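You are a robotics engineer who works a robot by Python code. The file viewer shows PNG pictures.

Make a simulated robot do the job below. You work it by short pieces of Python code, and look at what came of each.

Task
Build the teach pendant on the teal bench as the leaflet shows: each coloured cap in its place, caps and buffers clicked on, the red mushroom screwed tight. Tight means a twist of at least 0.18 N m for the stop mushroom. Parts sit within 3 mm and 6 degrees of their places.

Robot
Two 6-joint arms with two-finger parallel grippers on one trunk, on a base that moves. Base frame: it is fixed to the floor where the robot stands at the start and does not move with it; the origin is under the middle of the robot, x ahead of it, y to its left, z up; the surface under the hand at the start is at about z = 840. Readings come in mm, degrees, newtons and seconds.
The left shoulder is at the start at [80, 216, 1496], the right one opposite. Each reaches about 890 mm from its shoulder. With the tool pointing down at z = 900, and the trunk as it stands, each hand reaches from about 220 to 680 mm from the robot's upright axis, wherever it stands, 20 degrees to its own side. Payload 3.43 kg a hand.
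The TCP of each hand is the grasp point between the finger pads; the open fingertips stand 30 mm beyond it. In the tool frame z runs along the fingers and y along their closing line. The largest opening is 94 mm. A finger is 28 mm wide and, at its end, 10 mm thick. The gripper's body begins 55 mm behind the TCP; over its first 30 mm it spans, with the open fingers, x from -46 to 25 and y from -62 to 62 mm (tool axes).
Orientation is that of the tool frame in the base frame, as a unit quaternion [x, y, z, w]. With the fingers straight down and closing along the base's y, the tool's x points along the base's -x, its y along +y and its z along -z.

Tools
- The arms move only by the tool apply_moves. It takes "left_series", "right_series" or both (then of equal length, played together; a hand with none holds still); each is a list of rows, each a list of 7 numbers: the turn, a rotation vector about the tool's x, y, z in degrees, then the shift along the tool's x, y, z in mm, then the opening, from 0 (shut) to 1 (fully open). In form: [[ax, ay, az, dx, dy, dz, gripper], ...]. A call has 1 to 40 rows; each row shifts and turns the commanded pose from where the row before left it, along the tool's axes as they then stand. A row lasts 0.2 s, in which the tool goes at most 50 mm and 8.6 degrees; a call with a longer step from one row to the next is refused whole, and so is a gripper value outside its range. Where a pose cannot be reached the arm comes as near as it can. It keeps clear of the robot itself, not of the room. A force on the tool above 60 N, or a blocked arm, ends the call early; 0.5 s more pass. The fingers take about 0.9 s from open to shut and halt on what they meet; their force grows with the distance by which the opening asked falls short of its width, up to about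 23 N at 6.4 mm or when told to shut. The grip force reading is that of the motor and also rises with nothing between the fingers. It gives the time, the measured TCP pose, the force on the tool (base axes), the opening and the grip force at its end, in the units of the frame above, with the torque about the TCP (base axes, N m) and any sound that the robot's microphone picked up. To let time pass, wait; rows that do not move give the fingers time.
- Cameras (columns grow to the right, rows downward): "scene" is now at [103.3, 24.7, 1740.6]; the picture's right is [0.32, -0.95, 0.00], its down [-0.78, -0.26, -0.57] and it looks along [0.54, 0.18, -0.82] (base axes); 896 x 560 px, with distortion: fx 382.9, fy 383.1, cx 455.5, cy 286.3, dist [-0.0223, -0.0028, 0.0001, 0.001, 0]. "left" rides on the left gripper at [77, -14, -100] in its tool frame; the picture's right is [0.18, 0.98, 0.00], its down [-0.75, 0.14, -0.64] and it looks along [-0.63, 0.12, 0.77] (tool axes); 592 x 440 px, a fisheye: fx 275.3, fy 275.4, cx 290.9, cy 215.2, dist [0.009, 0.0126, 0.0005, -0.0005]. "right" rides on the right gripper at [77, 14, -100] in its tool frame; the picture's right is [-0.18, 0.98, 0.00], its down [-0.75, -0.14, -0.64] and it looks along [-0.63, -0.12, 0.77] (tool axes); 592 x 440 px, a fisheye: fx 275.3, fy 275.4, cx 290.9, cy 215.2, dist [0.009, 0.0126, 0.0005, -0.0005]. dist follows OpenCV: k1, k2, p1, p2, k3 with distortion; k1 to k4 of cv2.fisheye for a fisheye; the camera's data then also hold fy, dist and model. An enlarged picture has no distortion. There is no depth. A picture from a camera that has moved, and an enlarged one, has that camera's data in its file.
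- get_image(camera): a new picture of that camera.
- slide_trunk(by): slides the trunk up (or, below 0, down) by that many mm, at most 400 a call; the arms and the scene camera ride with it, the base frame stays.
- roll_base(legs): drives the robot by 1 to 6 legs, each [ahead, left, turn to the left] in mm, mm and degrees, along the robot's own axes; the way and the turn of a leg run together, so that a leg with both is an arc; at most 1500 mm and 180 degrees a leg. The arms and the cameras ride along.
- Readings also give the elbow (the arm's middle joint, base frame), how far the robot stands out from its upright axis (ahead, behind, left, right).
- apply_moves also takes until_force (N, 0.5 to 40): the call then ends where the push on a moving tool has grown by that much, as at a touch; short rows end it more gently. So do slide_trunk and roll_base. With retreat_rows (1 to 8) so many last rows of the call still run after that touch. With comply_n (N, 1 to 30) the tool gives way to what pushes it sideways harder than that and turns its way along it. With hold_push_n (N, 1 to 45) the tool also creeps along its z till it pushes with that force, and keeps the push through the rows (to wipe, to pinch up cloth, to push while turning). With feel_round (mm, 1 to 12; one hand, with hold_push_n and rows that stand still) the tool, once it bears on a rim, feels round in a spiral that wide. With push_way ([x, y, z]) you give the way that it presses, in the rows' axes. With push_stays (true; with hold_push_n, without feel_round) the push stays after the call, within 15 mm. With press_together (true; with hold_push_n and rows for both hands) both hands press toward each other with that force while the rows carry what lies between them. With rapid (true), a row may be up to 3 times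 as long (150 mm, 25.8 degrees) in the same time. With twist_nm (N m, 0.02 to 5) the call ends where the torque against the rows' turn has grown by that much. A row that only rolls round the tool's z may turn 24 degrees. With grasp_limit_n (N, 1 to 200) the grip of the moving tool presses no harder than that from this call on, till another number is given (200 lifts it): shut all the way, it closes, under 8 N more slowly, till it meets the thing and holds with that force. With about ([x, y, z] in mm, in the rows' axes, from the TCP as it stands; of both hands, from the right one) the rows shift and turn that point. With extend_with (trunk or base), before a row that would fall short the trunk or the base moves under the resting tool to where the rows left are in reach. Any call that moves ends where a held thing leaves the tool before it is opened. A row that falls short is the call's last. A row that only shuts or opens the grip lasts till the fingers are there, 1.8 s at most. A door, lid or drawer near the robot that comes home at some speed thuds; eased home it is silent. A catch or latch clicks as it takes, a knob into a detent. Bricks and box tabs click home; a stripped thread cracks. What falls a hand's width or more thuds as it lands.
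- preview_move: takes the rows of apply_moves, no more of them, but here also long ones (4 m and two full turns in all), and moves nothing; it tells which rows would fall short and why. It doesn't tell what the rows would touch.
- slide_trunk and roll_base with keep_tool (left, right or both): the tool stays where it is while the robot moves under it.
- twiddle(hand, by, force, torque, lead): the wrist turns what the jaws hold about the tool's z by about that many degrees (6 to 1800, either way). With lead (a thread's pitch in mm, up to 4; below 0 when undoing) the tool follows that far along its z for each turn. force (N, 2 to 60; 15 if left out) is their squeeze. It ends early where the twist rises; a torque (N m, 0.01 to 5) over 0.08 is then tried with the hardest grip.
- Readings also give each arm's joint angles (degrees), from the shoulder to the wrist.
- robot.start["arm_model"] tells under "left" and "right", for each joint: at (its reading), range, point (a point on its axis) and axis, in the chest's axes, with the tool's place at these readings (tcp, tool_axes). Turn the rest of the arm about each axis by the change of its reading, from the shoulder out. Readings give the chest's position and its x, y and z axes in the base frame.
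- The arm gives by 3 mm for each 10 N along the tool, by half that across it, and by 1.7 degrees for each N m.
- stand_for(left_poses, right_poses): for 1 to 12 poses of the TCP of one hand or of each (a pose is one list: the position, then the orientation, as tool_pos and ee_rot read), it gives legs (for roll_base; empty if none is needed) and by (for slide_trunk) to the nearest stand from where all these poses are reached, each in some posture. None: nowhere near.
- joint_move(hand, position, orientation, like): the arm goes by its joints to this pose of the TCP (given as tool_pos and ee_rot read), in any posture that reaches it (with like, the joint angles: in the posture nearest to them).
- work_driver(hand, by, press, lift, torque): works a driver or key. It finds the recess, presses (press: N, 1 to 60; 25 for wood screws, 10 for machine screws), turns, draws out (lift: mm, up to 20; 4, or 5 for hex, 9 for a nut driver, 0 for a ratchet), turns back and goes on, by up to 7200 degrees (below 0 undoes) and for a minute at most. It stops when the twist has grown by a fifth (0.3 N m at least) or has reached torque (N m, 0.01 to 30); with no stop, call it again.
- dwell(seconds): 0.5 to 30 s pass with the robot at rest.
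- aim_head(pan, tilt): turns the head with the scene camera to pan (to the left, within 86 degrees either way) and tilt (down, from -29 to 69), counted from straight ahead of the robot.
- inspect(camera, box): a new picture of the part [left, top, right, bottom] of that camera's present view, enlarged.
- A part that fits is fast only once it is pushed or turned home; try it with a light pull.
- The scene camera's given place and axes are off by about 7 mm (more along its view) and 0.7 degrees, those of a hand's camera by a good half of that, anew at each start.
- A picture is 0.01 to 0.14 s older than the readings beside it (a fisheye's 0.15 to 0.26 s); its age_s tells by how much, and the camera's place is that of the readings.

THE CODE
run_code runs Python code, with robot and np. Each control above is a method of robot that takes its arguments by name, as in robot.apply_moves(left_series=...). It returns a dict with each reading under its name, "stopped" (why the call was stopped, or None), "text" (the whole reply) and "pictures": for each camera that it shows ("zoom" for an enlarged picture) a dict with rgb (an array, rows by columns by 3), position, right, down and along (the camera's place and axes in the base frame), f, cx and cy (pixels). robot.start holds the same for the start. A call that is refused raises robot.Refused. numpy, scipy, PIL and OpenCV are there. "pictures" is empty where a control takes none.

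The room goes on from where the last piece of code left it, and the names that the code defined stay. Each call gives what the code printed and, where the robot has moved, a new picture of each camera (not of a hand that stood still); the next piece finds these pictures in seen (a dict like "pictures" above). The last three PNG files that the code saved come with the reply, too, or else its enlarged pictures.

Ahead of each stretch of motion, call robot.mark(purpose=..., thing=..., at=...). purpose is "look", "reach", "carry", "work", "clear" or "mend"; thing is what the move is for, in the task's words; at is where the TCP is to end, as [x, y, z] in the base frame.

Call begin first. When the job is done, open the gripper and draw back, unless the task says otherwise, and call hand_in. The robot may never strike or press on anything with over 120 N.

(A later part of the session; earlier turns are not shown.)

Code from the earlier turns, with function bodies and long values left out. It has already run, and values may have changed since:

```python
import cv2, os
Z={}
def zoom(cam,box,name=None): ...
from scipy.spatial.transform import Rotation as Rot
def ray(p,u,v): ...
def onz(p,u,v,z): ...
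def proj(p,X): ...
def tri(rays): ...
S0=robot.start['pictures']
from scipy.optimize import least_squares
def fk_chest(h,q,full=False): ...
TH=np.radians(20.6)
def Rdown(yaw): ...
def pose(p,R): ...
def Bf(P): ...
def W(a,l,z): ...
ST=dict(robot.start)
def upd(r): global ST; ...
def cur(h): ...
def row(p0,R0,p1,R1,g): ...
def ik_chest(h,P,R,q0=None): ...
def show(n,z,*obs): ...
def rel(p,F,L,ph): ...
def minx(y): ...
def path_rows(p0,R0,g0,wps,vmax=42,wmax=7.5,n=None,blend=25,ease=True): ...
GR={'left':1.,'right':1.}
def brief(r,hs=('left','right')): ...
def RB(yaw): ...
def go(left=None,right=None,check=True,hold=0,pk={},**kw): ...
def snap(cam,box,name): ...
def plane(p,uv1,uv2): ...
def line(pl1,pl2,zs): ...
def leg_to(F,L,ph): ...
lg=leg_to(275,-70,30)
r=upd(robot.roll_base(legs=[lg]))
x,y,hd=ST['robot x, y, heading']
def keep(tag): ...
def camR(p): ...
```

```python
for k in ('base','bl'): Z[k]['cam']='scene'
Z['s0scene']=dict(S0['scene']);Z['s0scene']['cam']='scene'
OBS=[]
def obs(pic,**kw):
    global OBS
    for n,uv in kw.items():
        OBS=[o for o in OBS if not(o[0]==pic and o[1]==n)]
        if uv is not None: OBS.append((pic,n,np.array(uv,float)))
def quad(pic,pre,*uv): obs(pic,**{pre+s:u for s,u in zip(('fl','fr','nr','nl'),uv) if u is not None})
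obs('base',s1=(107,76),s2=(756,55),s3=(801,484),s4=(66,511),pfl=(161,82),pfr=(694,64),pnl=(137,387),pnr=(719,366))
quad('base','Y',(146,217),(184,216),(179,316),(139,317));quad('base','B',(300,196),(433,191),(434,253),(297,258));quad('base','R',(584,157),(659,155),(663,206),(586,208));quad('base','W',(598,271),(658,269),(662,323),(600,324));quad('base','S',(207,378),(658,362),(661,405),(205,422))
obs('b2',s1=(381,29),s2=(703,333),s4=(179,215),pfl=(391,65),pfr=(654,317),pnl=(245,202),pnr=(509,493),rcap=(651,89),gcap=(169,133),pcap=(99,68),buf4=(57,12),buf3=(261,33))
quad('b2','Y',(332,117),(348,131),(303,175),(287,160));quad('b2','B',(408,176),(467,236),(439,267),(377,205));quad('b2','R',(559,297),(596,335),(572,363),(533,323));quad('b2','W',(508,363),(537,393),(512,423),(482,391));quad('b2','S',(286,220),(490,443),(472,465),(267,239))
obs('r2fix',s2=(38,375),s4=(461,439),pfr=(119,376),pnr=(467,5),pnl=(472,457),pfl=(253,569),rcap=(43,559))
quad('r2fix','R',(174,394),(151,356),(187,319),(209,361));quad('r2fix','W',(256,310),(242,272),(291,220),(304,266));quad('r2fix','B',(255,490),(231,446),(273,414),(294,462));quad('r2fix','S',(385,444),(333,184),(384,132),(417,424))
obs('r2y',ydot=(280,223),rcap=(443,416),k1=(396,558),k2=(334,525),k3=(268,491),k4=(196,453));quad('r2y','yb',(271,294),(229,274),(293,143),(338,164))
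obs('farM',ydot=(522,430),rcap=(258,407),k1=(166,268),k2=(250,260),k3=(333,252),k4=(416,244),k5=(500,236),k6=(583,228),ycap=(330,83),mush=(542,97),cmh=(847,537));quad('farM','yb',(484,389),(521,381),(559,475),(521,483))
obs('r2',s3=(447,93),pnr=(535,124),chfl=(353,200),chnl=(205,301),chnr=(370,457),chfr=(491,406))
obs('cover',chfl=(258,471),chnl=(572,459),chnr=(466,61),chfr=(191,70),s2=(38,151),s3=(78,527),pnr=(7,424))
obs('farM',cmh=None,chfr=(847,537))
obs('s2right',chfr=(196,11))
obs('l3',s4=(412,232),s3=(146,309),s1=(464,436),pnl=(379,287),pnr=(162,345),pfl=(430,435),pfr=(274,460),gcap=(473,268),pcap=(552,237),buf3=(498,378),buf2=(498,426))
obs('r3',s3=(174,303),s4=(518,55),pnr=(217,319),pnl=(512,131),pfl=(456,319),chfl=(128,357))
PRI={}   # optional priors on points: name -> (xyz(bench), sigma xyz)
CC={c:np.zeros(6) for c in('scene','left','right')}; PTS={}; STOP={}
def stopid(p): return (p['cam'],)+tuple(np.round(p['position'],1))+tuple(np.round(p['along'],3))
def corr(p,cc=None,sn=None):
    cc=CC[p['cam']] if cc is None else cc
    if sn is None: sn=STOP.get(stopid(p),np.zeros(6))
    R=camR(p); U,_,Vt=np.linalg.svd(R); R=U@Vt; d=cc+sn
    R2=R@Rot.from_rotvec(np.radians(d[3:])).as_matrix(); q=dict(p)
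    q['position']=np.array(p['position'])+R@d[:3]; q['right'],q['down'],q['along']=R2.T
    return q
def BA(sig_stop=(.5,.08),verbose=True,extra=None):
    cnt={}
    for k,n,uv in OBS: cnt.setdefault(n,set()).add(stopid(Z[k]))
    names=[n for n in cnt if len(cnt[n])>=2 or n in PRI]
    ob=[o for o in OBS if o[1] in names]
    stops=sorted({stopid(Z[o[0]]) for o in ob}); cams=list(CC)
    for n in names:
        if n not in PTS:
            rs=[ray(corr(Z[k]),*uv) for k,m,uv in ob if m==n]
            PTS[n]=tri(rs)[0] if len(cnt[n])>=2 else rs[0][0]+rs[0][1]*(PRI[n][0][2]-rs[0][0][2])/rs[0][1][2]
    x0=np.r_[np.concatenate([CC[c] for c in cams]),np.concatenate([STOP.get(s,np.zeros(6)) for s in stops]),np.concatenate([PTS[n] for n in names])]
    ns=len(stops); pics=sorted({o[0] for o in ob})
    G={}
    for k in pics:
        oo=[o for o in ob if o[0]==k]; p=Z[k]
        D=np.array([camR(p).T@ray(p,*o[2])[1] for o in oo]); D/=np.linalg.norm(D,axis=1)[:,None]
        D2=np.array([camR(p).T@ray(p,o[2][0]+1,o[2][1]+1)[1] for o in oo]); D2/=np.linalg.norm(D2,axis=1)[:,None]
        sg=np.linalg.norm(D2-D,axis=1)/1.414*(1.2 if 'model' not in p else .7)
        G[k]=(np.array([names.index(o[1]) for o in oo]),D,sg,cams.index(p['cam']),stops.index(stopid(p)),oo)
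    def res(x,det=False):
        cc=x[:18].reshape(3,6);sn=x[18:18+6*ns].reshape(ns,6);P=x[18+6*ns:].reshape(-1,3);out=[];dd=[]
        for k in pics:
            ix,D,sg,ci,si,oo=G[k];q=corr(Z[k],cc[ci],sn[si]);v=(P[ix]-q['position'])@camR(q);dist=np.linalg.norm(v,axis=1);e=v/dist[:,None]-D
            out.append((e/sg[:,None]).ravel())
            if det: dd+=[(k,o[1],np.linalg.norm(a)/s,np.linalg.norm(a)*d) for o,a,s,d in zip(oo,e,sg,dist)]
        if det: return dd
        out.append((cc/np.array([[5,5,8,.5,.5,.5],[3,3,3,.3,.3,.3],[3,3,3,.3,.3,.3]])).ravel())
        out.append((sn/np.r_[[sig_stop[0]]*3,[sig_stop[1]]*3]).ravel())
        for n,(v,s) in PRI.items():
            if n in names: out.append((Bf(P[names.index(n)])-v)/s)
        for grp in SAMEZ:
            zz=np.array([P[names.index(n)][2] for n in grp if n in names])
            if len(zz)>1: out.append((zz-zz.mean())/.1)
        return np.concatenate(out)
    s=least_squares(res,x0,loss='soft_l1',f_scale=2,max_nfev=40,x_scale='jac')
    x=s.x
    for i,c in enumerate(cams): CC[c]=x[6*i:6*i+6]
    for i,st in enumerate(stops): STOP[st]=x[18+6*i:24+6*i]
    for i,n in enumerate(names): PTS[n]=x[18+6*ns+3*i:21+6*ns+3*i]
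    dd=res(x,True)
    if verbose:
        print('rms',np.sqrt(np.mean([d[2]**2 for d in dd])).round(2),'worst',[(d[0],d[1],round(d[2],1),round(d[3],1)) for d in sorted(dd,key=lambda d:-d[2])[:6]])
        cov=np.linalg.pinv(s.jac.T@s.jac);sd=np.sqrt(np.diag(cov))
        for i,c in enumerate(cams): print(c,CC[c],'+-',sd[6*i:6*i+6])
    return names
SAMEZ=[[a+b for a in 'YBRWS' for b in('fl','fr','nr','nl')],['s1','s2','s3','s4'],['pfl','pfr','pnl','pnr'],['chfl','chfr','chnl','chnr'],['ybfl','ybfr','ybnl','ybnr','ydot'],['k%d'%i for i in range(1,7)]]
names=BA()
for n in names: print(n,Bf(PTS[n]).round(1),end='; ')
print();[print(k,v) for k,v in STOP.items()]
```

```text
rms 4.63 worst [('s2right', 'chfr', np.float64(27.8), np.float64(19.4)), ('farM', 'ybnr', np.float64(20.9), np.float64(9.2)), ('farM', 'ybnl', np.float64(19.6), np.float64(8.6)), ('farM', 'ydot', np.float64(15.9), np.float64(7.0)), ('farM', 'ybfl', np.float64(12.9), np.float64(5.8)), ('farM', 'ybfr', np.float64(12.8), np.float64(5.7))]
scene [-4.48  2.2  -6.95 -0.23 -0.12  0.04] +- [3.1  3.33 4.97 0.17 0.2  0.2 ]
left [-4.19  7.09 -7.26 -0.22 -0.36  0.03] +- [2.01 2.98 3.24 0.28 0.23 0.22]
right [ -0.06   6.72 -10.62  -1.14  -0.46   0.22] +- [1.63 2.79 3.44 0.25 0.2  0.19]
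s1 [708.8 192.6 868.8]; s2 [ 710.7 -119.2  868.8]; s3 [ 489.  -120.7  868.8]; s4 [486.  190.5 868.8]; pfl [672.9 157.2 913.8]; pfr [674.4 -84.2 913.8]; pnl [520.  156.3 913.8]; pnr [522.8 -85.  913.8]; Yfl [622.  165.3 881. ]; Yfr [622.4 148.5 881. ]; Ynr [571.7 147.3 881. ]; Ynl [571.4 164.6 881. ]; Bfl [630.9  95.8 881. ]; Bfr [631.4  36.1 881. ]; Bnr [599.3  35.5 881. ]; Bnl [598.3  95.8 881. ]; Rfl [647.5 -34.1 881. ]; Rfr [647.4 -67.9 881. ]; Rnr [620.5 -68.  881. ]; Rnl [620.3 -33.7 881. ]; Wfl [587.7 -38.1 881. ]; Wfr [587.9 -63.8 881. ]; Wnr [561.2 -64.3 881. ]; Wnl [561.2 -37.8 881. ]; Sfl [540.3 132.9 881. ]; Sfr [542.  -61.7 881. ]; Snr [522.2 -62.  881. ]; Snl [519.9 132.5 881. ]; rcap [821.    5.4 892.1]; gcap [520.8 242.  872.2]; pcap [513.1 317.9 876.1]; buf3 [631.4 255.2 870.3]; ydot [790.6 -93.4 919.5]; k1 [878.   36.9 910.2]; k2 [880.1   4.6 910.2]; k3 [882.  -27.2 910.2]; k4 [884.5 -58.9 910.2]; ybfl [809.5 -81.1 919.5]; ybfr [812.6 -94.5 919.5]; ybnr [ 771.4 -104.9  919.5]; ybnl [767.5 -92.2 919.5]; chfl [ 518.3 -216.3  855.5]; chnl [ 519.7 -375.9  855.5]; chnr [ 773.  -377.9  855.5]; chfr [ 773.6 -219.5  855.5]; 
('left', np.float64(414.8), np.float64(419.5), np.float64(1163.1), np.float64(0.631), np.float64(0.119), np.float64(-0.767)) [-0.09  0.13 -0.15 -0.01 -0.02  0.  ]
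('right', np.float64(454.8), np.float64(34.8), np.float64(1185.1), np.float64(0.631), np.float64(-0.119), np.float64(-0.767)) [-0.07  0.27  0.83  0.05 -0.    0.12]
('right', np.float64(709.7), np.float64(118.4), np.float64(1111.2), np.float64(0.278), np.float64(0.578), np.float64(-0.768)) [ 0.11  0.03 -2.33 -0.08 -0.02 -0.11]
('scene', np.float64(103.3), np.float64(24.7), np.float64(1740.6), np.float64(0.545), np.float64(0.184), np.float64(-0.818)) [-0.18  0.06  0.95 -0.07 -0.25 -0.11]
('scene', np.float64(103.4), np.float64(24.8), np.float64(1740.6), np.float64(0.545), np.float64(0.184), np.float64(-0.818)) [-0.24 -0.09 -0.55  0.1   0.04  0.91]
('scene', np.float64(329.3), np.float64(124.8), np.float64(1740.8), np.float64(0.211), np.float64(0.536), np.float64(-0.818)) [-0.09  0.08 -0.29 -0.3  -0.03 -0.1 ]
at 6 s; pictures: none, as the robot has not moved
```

```python
print({k:(Z[k]['rgb'].shape,Z[k]['f'],Z[k]['cx'],Z[k]['cy']) for k in('r2y','r2fix','b2','base','l3','r3','r2','farM','cover')})
for n,z in dict(s2=848,s3=848,s4=848,pfr=890,pnr=890,pnl=890,Rfl=858,Bnl=858,ydot=865,rcap=854,k1=860,chfr=865,gcap=854).items():
    print(n,[(k,Bf(onz(Z[k],*uv,z)).round(0)[:2].tolist()) for k,m,uv in OBS if m==n])
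for k,par in (('r2y','s2right'),('r2fix','s2right'),('b2','s2scene'),('r2','s0right'),('l3','s0left')):
    print(k,[(m,proj(Z[par],onz(Z[k],*uv,850))[0].round(1).tolist()) for kk,m,uv in OBS if kk==k][:5])
```

```text
{'r2y': ((592, 592, 3), 797.1, 369.7, 452.2), 'r2fix': ((592, 592, 3), 266.9, 19.4, 572.2), 'b2': ((563, 896, 3), 1143.3, 207.4, -190.3), 'base': ((563, 896, 3), 2218.6, 555.8, 65.4), 'l3': ((592, 592, 3), 221.4, 474.5, 474.5), 'r3': ((592, 592, 3), 206.8, 148.3, 443.4), 'r2': ((592, 592, 3), 420.1, 394.8, 376.6), 'farM': ((563, 896, 3), 2908.2, 356.7, 671.6), 'cover': ((563, 896, 3), 1949.6, -137.6, 160.1)}
s2 [('base', [735.0, -134.0]), ('b2', [730.0, -115.0]), ('r2fix', [707.0, -117.0]), ('cover', [735.0, -133.0])]
s3 [('base', [506.0, -134.0]), ('r2', [486.0, -116.0]), ('cover', [507.0, -134.0]), ('l3', [488.0, -126.0]), ('r3', [485.0, -115.0])]
s4 [('base', [505.0, 184.0]), ('b2', [504.0, 201.0]), ('r2fix', [474.0, 197.0]), ('l3', [484.0, 194.0]), ('r3', [480.0, 204.0])]
pfr [('base', [701.0, -99.0]), ('b2', [696.0, -81.0]), ('r2fix', [670.0, -80.0]), ('l3', [680.0, -89.0])]
pnr [('base', [543.0, -98.0]), ('b2', [539.0, -81.0]), ('r2fix', [510.0, -83.0]), ('r2', [522.0, -79.0]), ('cover', [543.0, -99.0]), ('l3', [523.0, -94.0]), ('r3', [522.0, -79.0])]
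pnl [('base', [542.0, 150.0]), ('b2', [539.0, 166.0]), ('r2fix', [505.0, 169.0]), ('l3', [519.0, 158.0]), ('r3', [518.0, 173.0])]
Rfl [('base', [672.0, -46.0]), ('b2', [669.0, -30.0]), ('r2fix', [641.0, -30.0])]
Bnl [('base', [621.0, 88.0]), ('b2', [619.0, 104.0]), ('r2fix', [589.0, 100.0])]
ydot [('r2y', [804.0, -85.0]), ('farM', [833.0, -103.0])]
rcap [('b2', [853.0, 19.0]), ('r2fix', [827.0, 16.0]), ('r2y', [827.0, 18.0]), ('farM', [858.0, 0.0])]
k1 [('r2y', [895.0, 59.0]), ('farM', [928.0, 37.0])]
chfr [('r2', [754.0, -201.0]), ('cover', [776.0, -223.0]), ('farM', [776.0, -223.0]), ('s2right', [748.0, -206.0])]
gcap [('b2', [539.0, 253.0]), ('l3', [519.0, 248.0])]
r2y [('ydot', [260.8, 138.4]), ('rcap', [316.1, 202.7]), ('k1', [299.9, 251.5]), ('k2', [278.6, 240.3]), ('k3', [256.0, 228.5])]
r2fix [('s2', [307.5, 39.2]), ('s4', [573.5, 129.9]), ('pfr', [377.4, 44.7]), ('pnr', [506.8, -58.4]), ('pnl', [578.6, 142.0])]
b2 [('s1', [513.6, 359.7]), ('s2', [620.2, 460.2]), ('s4', [446.1, 421.7]), ('pfl', [516.9, 371.7]), ('pfr', [604.1, 455.0])]
r2 [('s3', [321.0, 51.4]), ('pnr', [371.8, 69.4]), ('chfl', [265.0, 105.7]), ('chnl', [174.8, 168.9]), ('chnr', [274.8, 267.2])]
l3 [('s4', [231.9, -13.6]), ('s3', [31.9, 84.7]), ('s1', [278.0, 167.8]), ('pnl', [195.0, 26.9]), ('pnr', [33.5, 108.5])]
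at 6 s; pictures: none, as the robot has not moved
```

```python
import scipy.optimize as so
def gn(res,x0,iters=12,c=2.5,nrob=None):
    x=np.array(x0,float)
    for it in range(iters):
        r=res(x);J=np.empty((len(r),len(x)))
        for i in range(len(x)):
            d=x.copy();d[i]+=1e-4;J[:,i]=(res(d)-r)/1e-4
        w=np.ones(len(r))
        if it>=3:
            m=len(r) if nrob is None else nrob
            w[:m]=1/np.sqrt(1+(r[:m]/c)**2)
        dx=np.linalg.lstsq(J*w[:,None],-r*w,rcond=None)[0];x+=dx
        if it>=5 and np.abs(dx).max()<.01: break
    class S: pass
    s=S();s.x=x;s.jac=J*w[:,None];s.fun=res(x);return s
_ls=so.least_squares
def least_squares(res,x0,**k):
    return gn(res,x0) if k.get('loss') else _ls(res,x0,**k)
CC={c:np.zeros(6) for c in('scene','left','right')}; PTS={}; STOP={}
names=BA()
for n in names: print(n,Bf(PTS[n]).round(1),end='; ')
print();[print(k[:2],v) for k,v in STOP.items()]
```

```text
rms 0.7 worst [('r2fix', 'Bnl', np.float64(2.3), np.float64(2.4)), ('b2', 'pnr', np.float64(1.7), np.float64(1.1)), ('r2fix', 'pfl', np.float64(1.7), np.float64(1.9)), ('r2fix', 'pnr', np.float64(1.7), np.float64(0.7)), ('farM', 'ybnl', np.float64(1.6), np.float64(0.7)), ('b2', 'Ynr', np.float64(1.5), np.float64(1.4))]
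scene [-7.36  2.34 -1.73 -0.82 -0.38 -0.35] +- [2.56 2.71 3.35 0.15 0.16 0.16]
left [-1.08 -1.06 -1.04  0.   -0.1   0.02] +- [1.51 1.92 1.94 0.25 0.2  0.2 ]
right [-2.74  1.82  1.25 -0.17 -0.03  0.37] +- [1.38 1.68 1.87 0.15 0.15 0.16]
s1 [706.2 196.9 854.8]; s2 [ 709.7 -116.5  854.8]; s3 [ 486.9 -119.1  854.8]; s4 [482.8 194.3 854.8]; pfl [671.6 161.3 899.5]; pfr [674.7 -82.2 899.5]; pnl [517.8 160.1 899.6]; pnr [521.2 -83.5 899.5]; Yfl [620.1 169.4 865.5]; Yfr [620.6 152.5 865.5]; Ynr [569.7 151.1 865.5]; Ynl [569.3 168.5 865.5]; Bfl [629.8  99.3 865.5]; Bfr [630.6  39.1 865.5]; Bnr [598.3  38.4 865.5]; Bnl [596.9  99.3 865.5]; Rfl [647.2 -31.7 865.5]; Rfr [647.3 -66.  865.5]; Rnr [620.2 -66.2 865.5]; Rnl [619.8 -31.5 865.5]; Wfl [586.9 -36.  865.5]; Wfr [587.3 -62.1 865.5]; Wnr [560.3 -62.6 865.5]; Wnl [560.1 -35.8 865.5]; Sfl [538.3 136.5 865.5]; Sfr [540.8 -60.1 865.5]; Snr [520.6 -60.4 865.5]; Snl [517.7 136.  865.5]; rcap [830.   16.3 858.1]; gcap [517.6 246.8 855.5]; pcap [509.5 324.7 857.2]; buf3 [629.1 260.5 854.8]; ydot [806.4 -85.4 869.7]; k1 [894.4  52.4 868.6]; k2 [897.7  18.5 868.6]; k3 [901.2 -14.9 868.6]; k4 [904.6 -48.6 868.6]; ybfl [827.8 -71.7 869.7]; ybfr [831.5 -86.5 869.7]; ybnr [784.2 -98.3 869.7]; ybnl [780.  -84.  869.7]; chfl [ 506.4 -206.7  872.2]; chnl [ 508.6 -360.6  872.2]; chnr [ 752.2 -357.3  872.2]; chfr [ 750.1 -203.6  872.2]; 
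('left', np.float64(414.8)) [-0.03 -0.03 -0.03  0.   -0.01  0.  ]
('right', np.float64(454.8)) [ 0.01 -0.14  0.13 -0.01 -0.01 -0.03]
('right', np.float64(709.7)) [-0.08  0.19 -0.1  -0.    0.    0.06]
('scene', np.float64(103.3)) [ 0.03 -0.01  0.17  0.01  0.   -0.  ]
('scene', np.float64(103.4)) [-0.02  0.03 -0.11  0.   -0.   -0.01]
('scene', np.float64(329.3)) [-0.06  0.01 -0.06 -0.03 -0.01  0.01]
at 6 s; pictures: none, as the robot has not moved
```

```python
robot.mark(purpose='reach',thing='yellow block',at=W(763,-83,961).tolist())
r=upd(robot.slide_trunk(by=-50));brief(r)
robot.mark(purpose='look',thing='teach pendant base',at=ST['right_tool_pos'])
r=upd(robot.aim_head(pan=-38,tilt=62));brief(r)
snap('right',[160,140,240,220],'rtipA');snap('right',[355,110,435,190],'rtipB');snap('right',[180,60,360,240],'r3y')
```

```text
t=6.8 stopped=None
 left B=[364.7 323.  962.5] yaw=4.47 tilt=[-0.07  0.36] F=[ 0.6  0.1 -0.6] T=[ 0.02 -0.02  0.03] w=94.2 gf=0.0
 right B=[763.7 -84.3 960.8] yaw=53.96 tilt=[-0.25  0.04] F=[-0.3 -0.2  0.6] T=[-0.02  0.01  0.01] w=93.6 gf=0.1 
 
t=8.4 stopped=None
 left B=[365.4 323.1 960.9] yaw=4.47 tilt=[-0.07  0.36] F=[-0.7 -0.1 -0.4] T=[0.02 0.   0.02] w=94.2 gf=0.1
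 right B=[764.1 -84.6 959.8] yaw=53.96 tilt=[-0.25  0.04] F=[0.5 0.  0.3] T=[-0.02 -0.02 -0.02] w=93.6 gf=0.0
at 8 s; pictures: scene, right, left, 590_zoom.png, 591_zoom.png, 592_zoom.png
```

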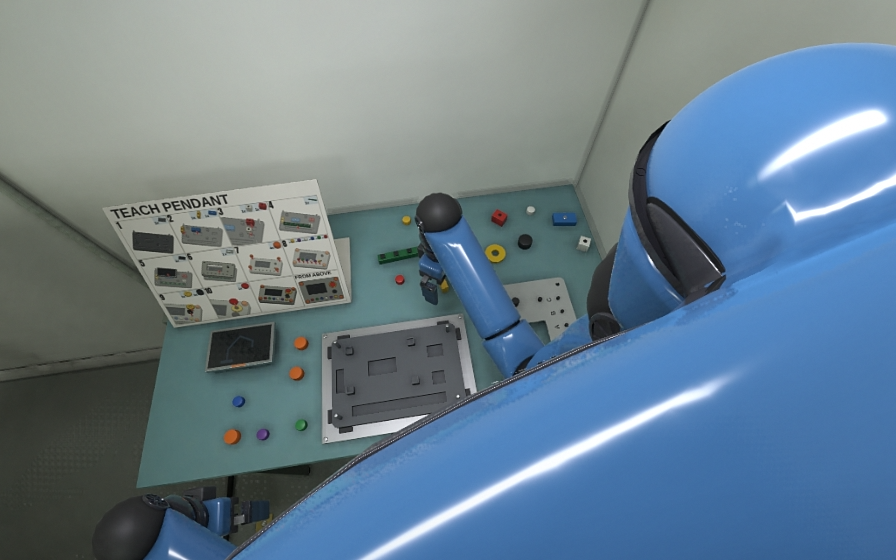

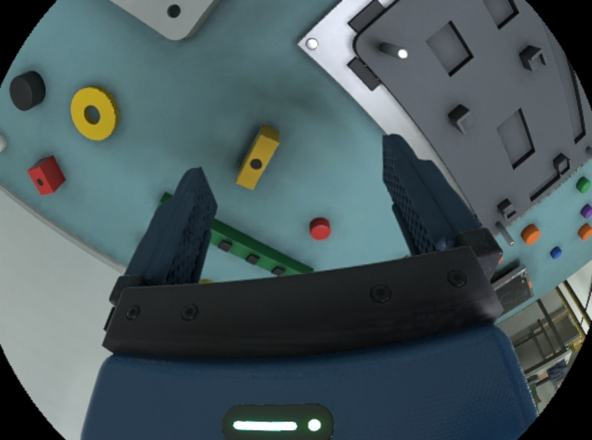

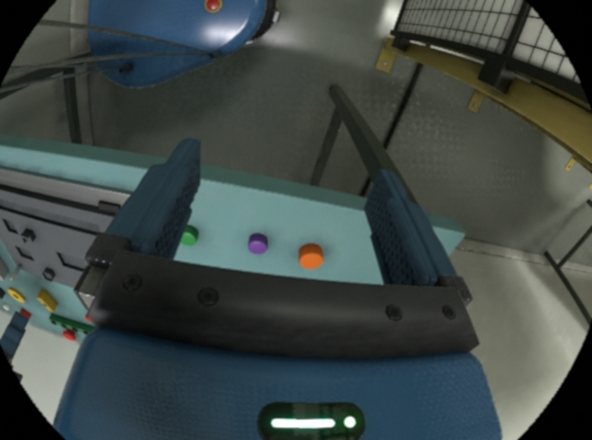

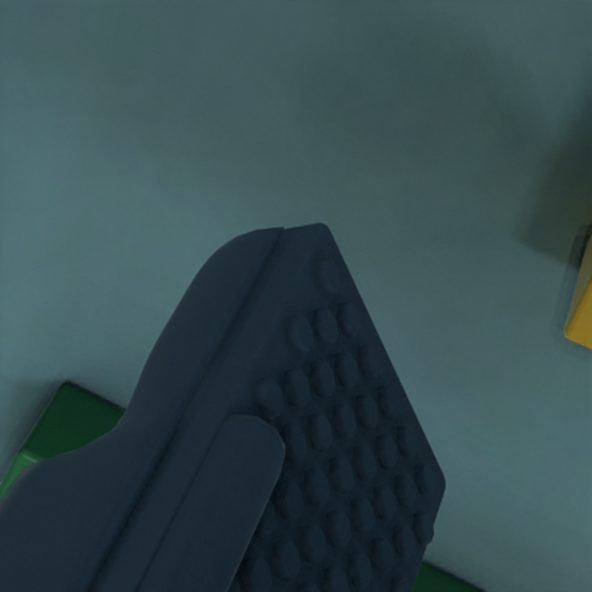

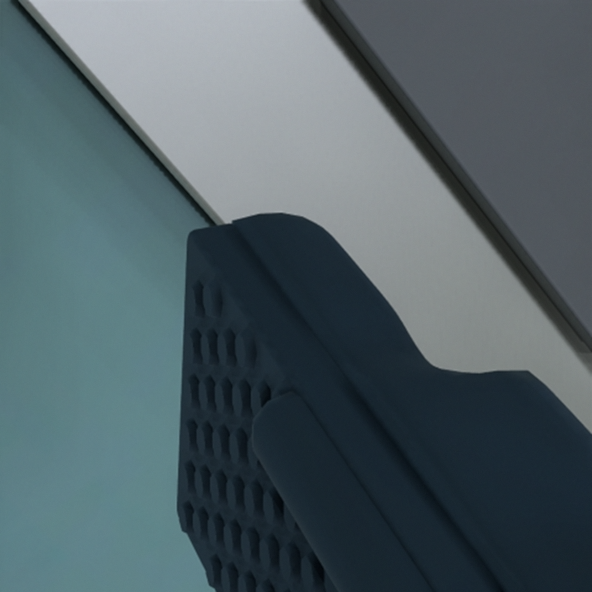

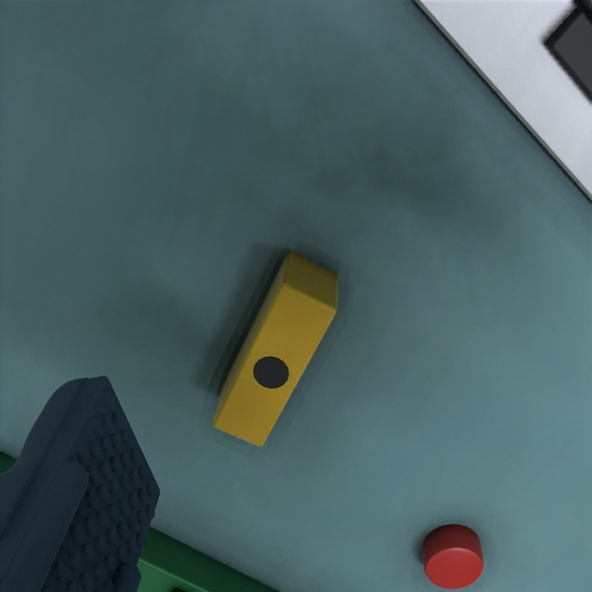

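```python
keep('s3')
def mount_nom(h):
    s=1 if h=='right' else -1
    ks=[k for k in Z if Z[k].get('cam')==h and 'tR' in Z[k]]
    seenst={};[seenst.setdefault(stopid(Z[k]),k) for k in ks]
    t=np.mean([Z[k]['tR'].T@(Z[k]['position']-Z[k]['tp']) for k in seenst.values()],0)
    R=Rot.from_matrix([Z[k]['tR'].T@camR(Z[k]) for k in seenst.values()]).mean().as_matrix()
    return t,R
MN={}
for h in('left','right'):
    p=Z['s0'+h];MN[h]=(np.array([77,14 if h=='right' else -14,-100.]),np.diag([-1.,1,-1])@camR(p));print(h,mount_nom(h)[0],np.degrees(Rot.from_matrix(MN[h][1].T@mount_nom(h)[1]).as_rotvec()))
def intool(p):
    """the picture with its camera given in the tool frame (corrected mount)"""
    t,R=MN[p['cam']];q=dict(p);q['position']=t;q['right'],q['down'],q['along']=R.T
    return corr(q,sn=np.zeros(6))
for k,uv in (('rtipA',(325,223)),('rtipA',(445,485)),('rtipB',(189,231)),('rtipB',(178,510))):
    print(k,onz(intool(Z[k]),*uv,30))
snap('left',[160,115,240,195],'ltipA');snap('left',[340,150,420,230],'ltipB');snap('right',[285,0,545,230],'r3fix')
```

```text
left [  75.32  -13.35 -100.4 ] [ 0.03 -0.07  0.03]
right [  77.65   13.82 -100.57] [ 0.01  0.06 -0.02]
rtipA [ 11.99 -51.98  30.  ]
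rtipA [-16.7  -52.23  30.  ]
rtipB [11.86 48.07 30.  ]
rtipB [-16.32  48.01  30.  ]
at 8 s; pictures: 594_zoom.png, 595_zoom.png, 596_zoom.png
```

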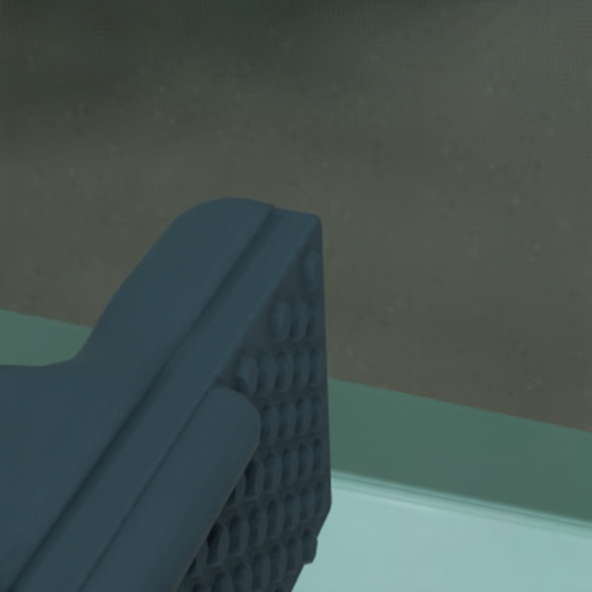

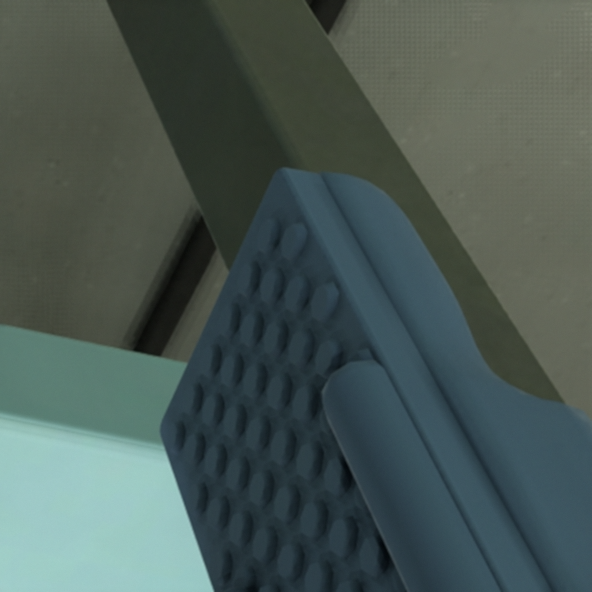

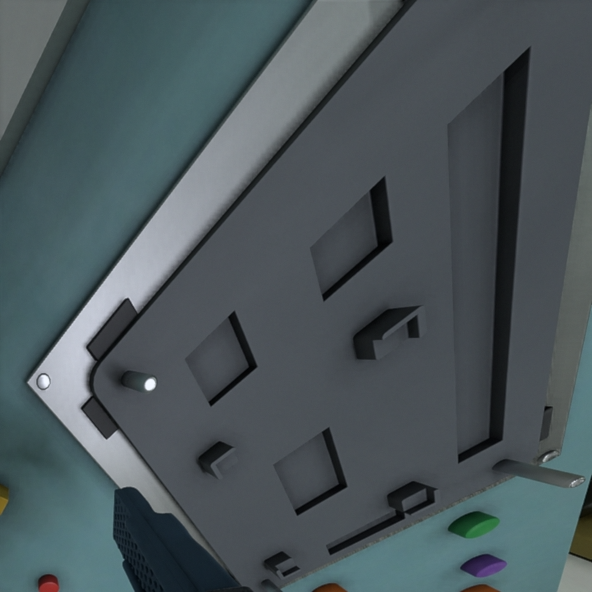

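```python
TIPS=[('rtipA',(325,223),1,-1,93.6),('rtipA',(445,485),-1,-1,93.6),('rtipB',(189,231),1,1,93.6),('rtipB',(178,510),-1,1,93.6),
      ('ltipA',(320,216),1,-1,94.2),('ltipA',(331,508),-1,-1,94.2),('ltipB',(282,167),1,1,94.2),('ltipB',(160,431),-1,1,94.2)]
TP=np.array([3.,30,0,14.])
def BA(sig_stop=(.4,.06),verbose=True,only=None):
    global TP
    cnt={}
    for k,n,uv in OBS: cnt.setdefault(n,set()).add(stopid(Z[k]))
    names=[n for n in cnt if len(cnt[n])>=2 or n in PRI]
    ob=[o for o in OBS if o[1] in names]
    stops=sorted({stopid(Z[o[0]]) for o in ob}); cams=list(CC)
    for n in names:
        if n not in PTS:
            rs=[ray(corr(Z[k]),*uv) for k,m,uv in ob if m==n]
            PTS[n]=tri(rs)[0] if len(cnt[n])>=2 else rs[0][0]+rs[0][1]*(PRI[n][0][2]-rs[0][0][2])/rs[0][1][2]
    x0=np.r_[np.concatenate([CC[c] for c in cams]),np.concatenate([STOP.get(s,np.zeros(6)) for s in stops]),np.concatenate([PTS[n] for n in names]),TP]
    ns=len(stops); pics=sorted({o[0] for o in ob}); G={}
    def dirs(p,uvs):
        D=np.array([camR(p).T@ray(p,*u)[1] for u in uvs]); D/=np.linalg.norm(D,axis=1)[:,None]
        D2=np.array([camR(p).T@ray(p,u[0]+1,u[1]+1)[1] for u in uvs]); D2/=np.linalg.norm(D2,axis=1)[:,None]
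        return D,np.linalg.norm(D2-D,axis=1)/1.414
    for k in pics:
        oo=[o for o in ob if o[0]==k]; p=Z[k]; D,sg=dirs(p,[o[2] for o in oo]); sg=np.maximum(sg*(1.0 if 'model' not in p else .7),4e-4 if p['cam']=='scene' else 8e-4)
        U,_,Vt=np.linalg.svd(camR(p))
        G[k]=(np.array([names.index(o[1]) for o in oo]),D,sg,cams.index(p['cam']),stops.index(stopid(p)),oo,U@Vt,np.array(p['position']))
    TD=[dirs(Z[t[0]],[t[1]])[0][0] for t in TIPS]
    zi=[[names.index(n) for n in grp if n in names] for grp in SAMEZ]
    def res(x,det=False):
        cc=x[:18].reshape(3,6);sn=x[18:18+6*ns].reshape(ns,6);P=x[18+6*ns:-4].reshape(-1,3);tp=x[-4:];out=[];dd=[]
        for k in pics:
            ix,D,sg,ci,si,oo,R,t=G[k];d=cc[ci]+sn[si];v=((P[ix]-t)@R-d[:3])@cv2.Rodrigues(np.radians(d[3:]))[0];dist=np.linalg.norm(v,axis=1);e=v/dist[:,None]-D
            out.append((e/sg[:,None]).ravel())
            if det: dd+=[(k,o[1],float(np.linalg.norm(a)/s),float(np.linalg.norm(a)*d_)) for o,a,s,d_ in zip(oo,e,sg,dist)]
        for T,D in zip(TIPS,TD):
            h=Z[T[0]]['cam'];d=cc[cams.index(h)];t,R=MN[h];X=np.array([tp[2]+T[2]*tp[3],T[3]*(T[4]+tp[0])/2,tp[1]])
            v=((X-t)@R-d[:3])@cv2.Rodrigues(np.radians(d[3:]))[0];e=v/np.linalg.norm(v)-D;out.append(e/1.5e-3)
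            if det: dd.append((T[0],'tip',float(np.linalg.norm(e)/1.5e-3),float(np.linalg.norm(e)*160)))
        if det: return dd
        out.append((cc/np.array([[5,5,8,.5,.5,.5],[3,3,3,.3,.3,.3],[3,3,3,.3,.3,.3]])).ravel())
        out.append((sn/np.r_[[sig_stop[0]]*3,[sig_stop[1]]*3]).ravel())
        out.append((tp-[3,30,0,14])/[3,1,.7,.5])
        for n,(v,s) in PRI.items():
            if n in names: out.append((Bf(P[names.index(n)])-v)/s)
        for g in zi:
            if len(g)>1: zz=P[g,2];out.append((zz-zz.mean())/.1)
        return np.concatenate(out)
    nrob=3*(len(ob)+len(TIPS))
    s=gn(res,x0,nrob=nrob); x=s.x; TP=x[-4:]
    for i,c in enumerate(cams): CC[c]=x[6*i:6*i+6]
    for i,st in enumerate(stops): STOP[st]=x[18+6*i:24+6*i]
    for i,n in enumerate(names): PTS[n]=x[18+6*ns+3*i:21+6*ns+3*i]
    dd=res(x,True)
    if verbose:
        print('rms',np.sqrt(np.mean([d[2]**2 for d in dd])).round(2),'worst',[(d[0],d[1],round(d[2],1),round(d[3],1)) for d in sorted(dd,key=lambda d:-d[2])[:6]])
        cov=np.linalg.pinv(s.jac.T@s.jac);sd=np.sqrt(np.diag(cov))
        for i,c in enumerate(cams): print(c,CC[c],'+-',sd[6*i:6*i+6])
        print('tips',TP)
    return names
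def pp(*pre):
    print('; '.join('%s %s'%(n,Bf(PTS[n]).round(1)) for n in PTS if not pre or n.startswith(pre)))
obs('r3fix',s2=(43,382),pfr=(150,384),s4=(548,456),pnl=(577,481),rcap=(48,585))
obs('r3fix',rcap=None)
quad('r3fix','R',(211,406),(185,359),(234,311),(257,367));quad('r3fix','W',(324,301),(310,247),(385,176),(393,241));quad('r3fix','B',(298,516),(274,463),(329,428),(347,486));quad('r3fix','S',(459,463),(448,125),(531,46),(502,440))
obs('r3y',ydot=(271,372),rcap=(454,568));quad('r3y','yb',(262,447),(214,426),(284,283),(336,310))
obs('s3right',chfr=(174,11))
names=BA();pp()
```

```text
rms 0.86 worst [('r2fix', 'Bnl', 2.8, 2.4), ('r2fix', 'pfl', 2.3, 2.2), ('b2', 'pnr', 2.2, 1.2), ('r2fix', 'pnr', 2.0, 0.7), ('farM', 'ybnl', 1.9, 0.8), ('b2', 'Ynr', 1.8, 1.3)]
scene [-7.34  2.85  1.43 -0.89 -0.45 -0.29] +- [2.07 2.09 1.78 0.11 0.12 0.1 ]
left [ 0.81 -0.8   0.65  0.21 -0.07  0.12] +- [0.43 0.92 1.29 0.2  0.14 0.09]
right [-1.12 -0.26  3.04 -0.18 -0.06  0.46] +- [0.3  0.82 1.25 0.11 0.09 0.08]
tips [ 3.97 29.51 -0.25 13.98]
s1 [706.  198.2 851.9]; s2 [ 709.3 -115.1  851.9]; s3 [ 486.7 -117.6  852. ]; s4 [482.7 195.8 851.9]; pfl [671.4 162.5 897. ]; pfr [674.1 -80.7 897. ]; pnl [517.6 161.2 897. ]; pnr [521.  -82.1 897. ]; Yfl [619.9 170.7 862.9]; Yfr [620.3 153.7 862.9]; Ynr [569.5 152.4 862.9]; Ynl [569.1 169.8 862.9]; Bfl [629.4 100.8 862.9]; Bfr [630.1  40.3 862.9]; Bnr [597.9  39.9 862.9]; Bnl [596.7 100.5 862.9]; Rfl [646.5 -30.2 862.9]; Rfr [646.7 -64.5 862.9]; Rnr [619.8 -64.7 862.9]; Rnl [619.4 -30.  862.9]; Wfl [586.5 -34.5 862.9]; Wfr [586.8 -60.8 862.9]; Wnr [559.9 -61.2 862.9]; Wnl [559.7 -34.5 862.9]; Sfl [538.2 137.9 862.9]; Sfr [540.7 -58.5 862.9]; Snr [520.2 -58.9 862.9]; Snl [517.6 137.4 862.9]; rcap [829.1  17.6 855.3]; gcap [517.7 248.8 850.9];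 pcap [509.7 327.3 852.1]; buf3 [630.  262.6 849.3]; ydot [805.3 -84.  867. ]; k1 [893.7  53.6 865.6]; k2 [897.   19.7 865.6]; k3 [900.5 -13.7 865.6]; k4 [903.7 -47.4 865.6]; ybfl [826.9 -70.3 867. ]; ybfr [830.6 -85.2 867. ]; ybnr [783.  -97.2 867. ]; ybnl [779.1 -82.8 867. ]; chfl [ 506.1 -205.1  869.4]; chnl [ 508.1 -358.8  869.4]; chnr [ 751.1 -355.5  869.4]; chfr [ 749.2 -202.   869.4]
at 8 s; pictures: none, as the robot has not moved
```

```python
def vert_z(p,uv,xy):
    o,d=ray(corr(p),*uv);t=(np.array(xy[:2])-o[:2])@d[:2]/(d[:2]@d[:2]);X=o+t*d;return X[2],np.linalg.norm(X[:2]-xy[:2])
print('bench z',vert_z(Z['r3y'],(289,252),PTS['ybnr']),vert_z(Z['r3y'],(338,273),PTS['ybnl']),vert_z(Z['farM'],(520,520),PTS['ybnl']),vert_z(Z['farM'],(558,513),PTS['ybnr']))
def rect(pre,P=None):
    P=P or PTS
    q=np.array([Bf(P[pre+s]) for s in('fl','fr','nr','nl')]);c=q.mean(0)
    va=(q[0]+q[1]-q[2]-q[3])[:2]/2;vl=(q[0]+q[3]-q[1]-q[2])[:2]/2
    la,ll=np.linalg.norm(va),np.linalg.norm(vl);ya=np.degrees(np.arctan2(va[1],va[0]));yl=np.degrees(np.arctan2(-vl[0],vl[1]))
    return c,(ya*la**2+yl*ll**2)/(la**2+ll**2),la,ll
for k in('yb','Y','B','R','W','S','p','ch'): print(k,rect(k))
c,yw,_,_=rect('yb')
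def ua(y): return np.array([np.cos(np.radians(y)),np.sin(np.radians(y)),0])
g=c+11*ua(yw)
robot.mark(purpose='reach',thing='yellow block',at=W(g[0],g[1],884).tolist())
r=go(right=[(W(g[0],g[1],925),RB(yw),.45),(W(g[0],g[1],884),RB(yw),.45)],pk=dict(vmax=25))
print('target',g,yw)
snap('right',[200,80,380,260],'ygrip0')
```

```text
bench z (np.float64(845.1793805050784), np.float64(0.3651974839715485)) (np.float64(842.7974256579276), np.float64(0.14588966518636576)) (np.float64(844.9976937178192), np.float64(0.0020778037926181742)) (np.float64(843.8549238672358), np.float64(0.5470222117011245))
yb (array([804.9 , -83.88, 867.01]), np.float64(14.417249771670884), np.float64(49.23955572844695), np.float64(15.088399799342758))
Y (array([594.69, 161.68, 862.89]), np.float64(1.2689351481062872), np.float64(50.8299300037869), np.float64(17.189012689007047))
B (array([613.51,  70.35, 862.89]), np.float64(0.8119205318706322), np.float64(32.46635512847669), np.float64(60.57782968650525))
R (array([633.11, -47.34, 862.89]), np.float64(0.2890936698999712), np.float64(27.026374637175028), np.float64(34.50157940674221))
W (array([573.23, -47.74, 862.89]), np.float64(0.46660886304352395), np.float64(26.89941243299302), np.float64(26.512814772010255))
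S (array([529.16,  39.46, 862.89]), np.float64(0.7403519585133465), np.float64(20.500039453954603), np.float64(196.32318342106788))
p (array([595.99,  40.26, 896.98]), np.float64(0.657561772561965), np.float64(153.43839322054276), np.float64(243.27246345864415))
ch (array([ 628.61, -280.35,  869.45]), np.float64(90.7525107863623), np.float64(153.57164215744217), np.float64(243.0762360012724))
t=10.6 stopped=None
 right B=[817.7 -79.8 884.5] yaw=14.57 tilt=[ 0.11 -0.12] F=[-0.1  0.6 -0.2] T=[-0.01  0.    0.02] w=41.9 gf=0.1 
 right joints allow a turn about the tool's z of: [160.0, -170.0]
target [815.55 -81.14 867.01] 14.417249771670884
at 11 s; pictures: scene, right, 599_zoom.png
```

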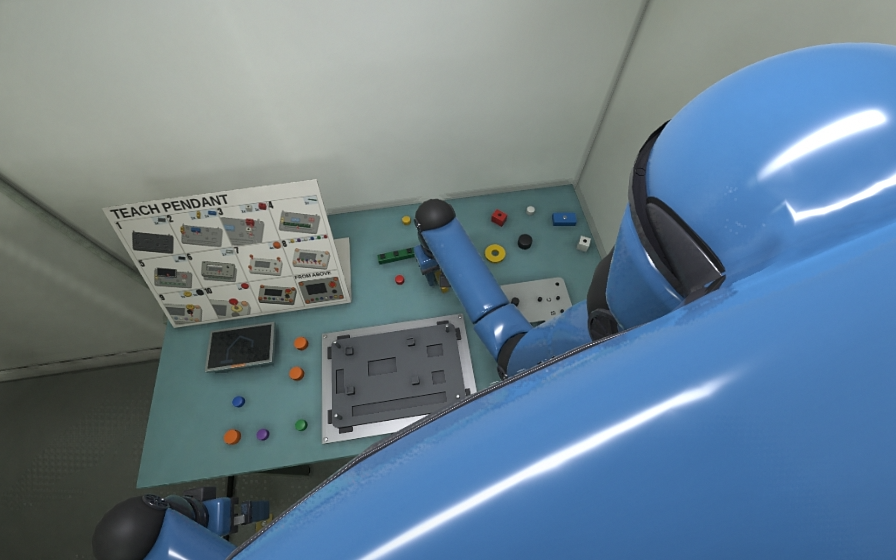

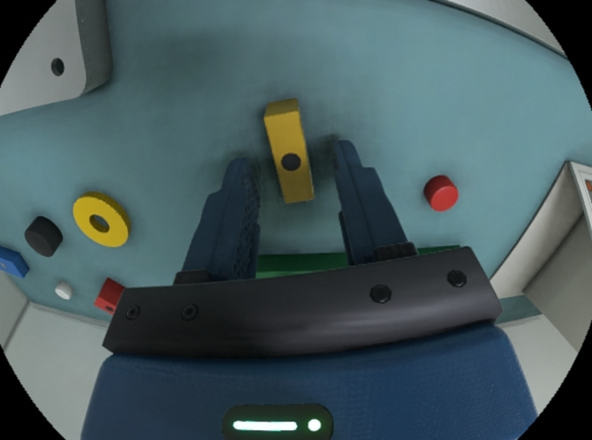

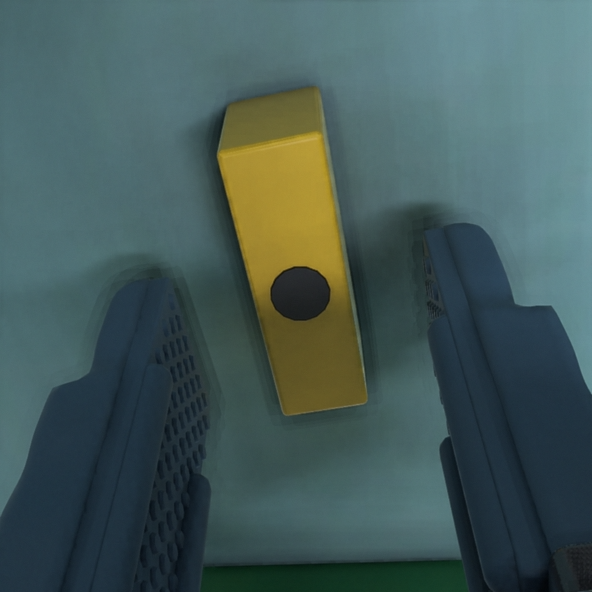

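```python
keep('s4')
obs('ygrip0',ydot=(300,293));quad('ygrip0','yb',(368,404),(283,415),(218,151),(323,131))
obs('s4right',chfr=(57,67),rcap=(442,197))
names=BA(); print(rect('yb'))
def tcp_cam(p):
    t,R=MN[p['cam']];Rc=camR(p);U,_,Vt=np.linalg.svd(Rc);Rt=U@Vt@R.T;return np.array(p['position'])-Rt@t,Rt
def tcp_j(h):
    P,R=fk_chest(h,ST[h+'_joint angles']);C=np.array(ST['chest axes']).T;return C@P+ST['chest position'],C@R
def yawof(R): return np.degrees(np.arctan2(-R[1,0],-R[0,0])-TH)
def three(h):
    p=dict(robot.get_image(camera=h)['pictures'][h]);p['cam']=h
    for nm,(P,R) in (('read',cur(h)),('cam',tcp_cam(p)),('joint',tcp_j(h))): print(nm,Bf(P).round(2),round(yawof(R),2),(Bf(R[:,2])[:2]*57.3).round(2))
three('right')
robot.mark(purpose='reach',thing='yellow block',at=ST['right_tool_pos'])
def grip(h,g,**kw):
    r=upd(robot.apply_moves(**{h+'_series':[[0,0,0,0,0,0,g]]},**kw));GR[h]=g;brief(r,(h,));return r
r=grip('right',0)
three('right')
snap('right',[200,80,380,260],'ygrip1')
```

```text
rms 0.93 worst [('s4right', 'rcap', 4.1, 1.9), ('r2fix', 'Bnl', 2.8, 2.4), ('r2fix', 'pfl', 2.4, 2.2), ('r2fix', 'pnr', 2.1, 0.8), ('r2y', 'ybnl', 2.1, 0.6), ('b2', 'pnr', 2.0, 1.1)]
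scene [-6.82  2.67  1.92 -0.91 -0.51 -0.35] +- [2.04 2.06 1.66 0.11 0.12 0.09]
left [ 0.72 -0.52  1.57  0.33 -0.04  0.13] +- [0.43 0.91 1.21 0.19 0.13 0.09]
right [-1.4  -0.13  4.06 -0.11  0.04  0.43] +- [0.27 0.81 1.15 0.1  0.08 0.08]
tips [ 3.3  29.38 -0.29 13.88]
(array([805.44, -83.13, 865.8 ]), np.float64(14.260802391458594), np.float64(49.42058288008266), np.float64(15.424232596925707))
read [817.71 -79.81 884.5 ] 14.57 [ 0.11 -0.12]
cam [816.25 -80.43 886.41] 14.66 [ 0.09 -0.1 ]
joint [815.31 -80.86 884.48] 14.63 [ 0.03 -0.08]
t=12.0 stopped=None
 right B=[816.  -80.6 885. ] yaw=14.57 tilt=[ 0.1  -0.23] F=[ 0.8 -0.2  0.9] T=[-0.03  0.    0.  ] w=15.1 gf=23.3 
 right joints allow a turn about the tool's z of: [160.0, -170.0]
read [816.03 -80.57 885.  ] 14.57 [ 0.1  -0.23]
cam [816.46 -80.28 886.95] 14.67 [ 0.11 -0.11]
joint [815.85 -81.13 885.04] 14.61 [ 0.16 -0.14]
at 12 s; pictures: scene, right, 604_zoom.png
```

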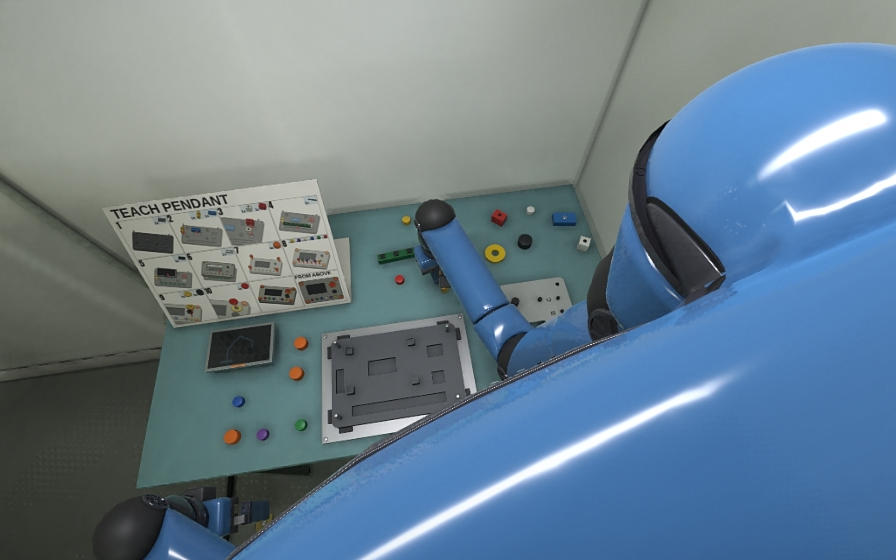

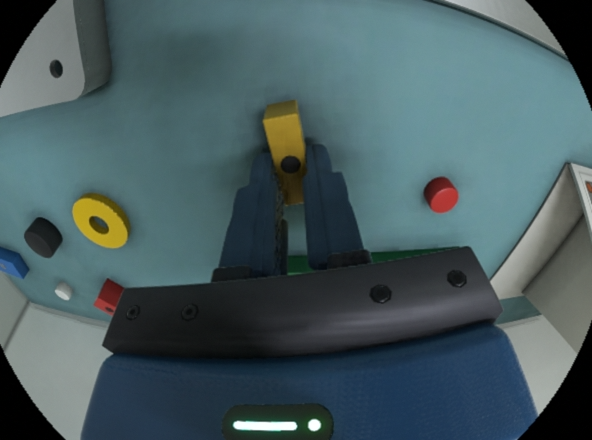

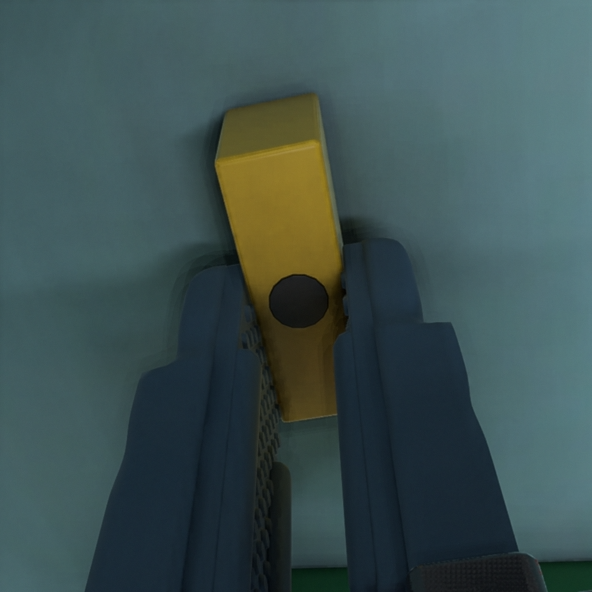

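```python
keep('s5')
def shift(a,b,box):
    x0,y0,x1,y1=box;A=cv2.cvtColor(a[y0:y1,x0:x1],cv2.COLOR_RGB2GRAY).astype(np.float32);Bq=cv2.cvtColor(b[y0:y1,x0:x1],cv2.COLOR_RGB2GRAY).astype(np.float32)
    M=np.eye(2,3,dtype=np.float32);cv2.findTransformECC(A,Bq,M,cv2.MOTION_TRANSLATION);return M[:,2]
a,b_=Z['s4right'],Z['s5right']
for nm,box,z in (('body',(340,265,480,320),None),('rcap',(415,165,470,220),855),('hole',(35,45,85,90),869),('ring',(65,185,140,255),848),('yb',(255,90,310,135),860)):
    s=shift(a['rgb'],b_['rgb'],box);c=((box[0]+box[2])/2,(box[1]+box[3])/2)
    print(nm,s,None if z is None else proj(b_,onz(a,*c,z))[0]-c)
for k in('ygrip0','s4right','ygrip1','s5right'): print(k,Z[k]['position'],Z[k]['along'].round(4).tolist(),Z[k]['age_s'])
p=robot.get_image(camera='right')['pictures']['right'];print(shift(p['rgb'],b_['rgb'],(415,165,470,220)),p['position'])
print(open('now.json').read()[:600])
```

```text
body [-0.01  0.07] None
rcap [-0.03  1.74] [-0.4  -0.75]
hole [-1.44  1.91] [ 0.38 -0.67]
ring [-0.52  1.46] [ 0.05 -0.74]
yb [-0.74  2.16] [-0.25 -0.8 ]
ygrip0 [721.2 179.  986.3] [0.5854, 0.2661, -0.7658] 0.202
s4right [721.2 179.  986.3] [0.5854, 0.2661, -0.7658] 0.202
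ygrip1 [721.3 179.2 986.8] [0.5857, 0.2663, -0.7655] 0.201
s5right [721.3 179.2 986.8] [0.5857, 0.2663, -0.7655] 0.201
[ 0.01 -0.  ] [721.3 179.2 986.8]
{"scene": "pics/605_scene", "right": "pics/605_right", "left": "pics/605_left"}
at 12 s; pictures: none, as the robot has not moved
```

```python
def best(h):
    p=dict(robot.get_image(camera=h)['pictures'][h]);p['cam']=h
    e=[cur0(h),tcp_cam(p),tcp_j(h)]
    return np.mean([x[0] for x in e],0),Rot.from_matrix([x[1] for x in e]).mean().as_matrix()
def cur0(h): return np.array(ST[h+'_tool_pos'],float),Rot.from_quat(ST[h+'_ee_rot']).as_matrix()
def cur(h):
    a,b=cur0(h),tcp_j(h)
    return (a[0]+b[0])/2,Rot.from_matrix([a[1],b[1]]).mean().as_matrix()
q=intool(Z['ygrip1'])
zt=cur('right')[0][2]-866.2;print(zt)
for uv in [(215,160),(320,140),(282,421),(298,301)]: print(onz(q,*uv,zt))
HELD=onz(q,298,301,zt)
FY=0.72
c=rect('Y')[0];t=c+HELD[0]*ua(FY)
p0=Bf(cur('right')[0])
robot.mark(purpose='carry',thing='yellow block',at=W(t[0],t[1],910).tolist())
r=go(right=[(W(p0[0],p0[1],950),RB(14),0),(W(t[0],t[1],950),RB(FY),0),(W(t[0],t[1],910),RB(FY),0)],pk=dict(vmax=35,blend=30))
print(t)
```

```text
18.82063692613883
[35.26 -7.26 18.82]
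[35.15  8.11 18.82]
[-13.37  -7.5   18.82]
[10.38  0.1  18.82]
t=15.5 stopped=None
 right B=[604.8 162.3 910.3] yaw=0.74 tilt=[-0.08  0.13] F=[ 0.9 -0.5  0.3] T=[-0.02  0.01 -0.01] w=15.1 gf=22.9 
 right joints allow a turn about the tool's z of: [100.0, -240.0]
[605.06 162.17 862.22]
at 15 s; pictures: scene, right
```

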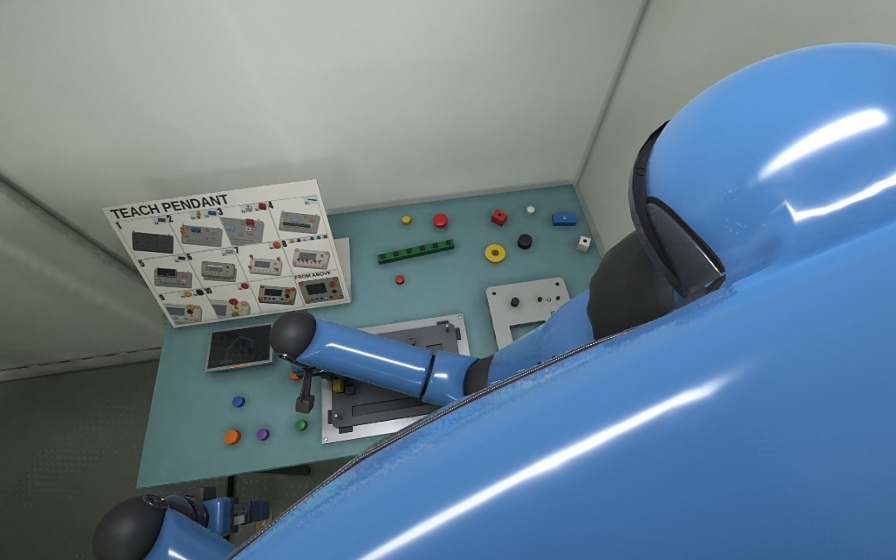

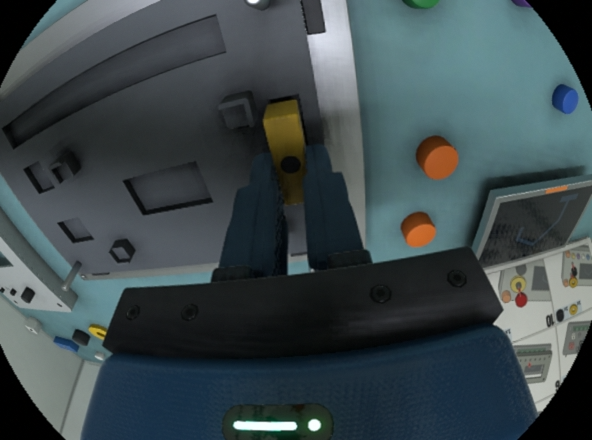

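```python
keep('s6');snap('right',[200,70,380,250],'yh');snap('right',[60,20,420,290],'yhw')
```

```text
at 15 s; pictures: 610_zoom.png, 611_zoom.png
```

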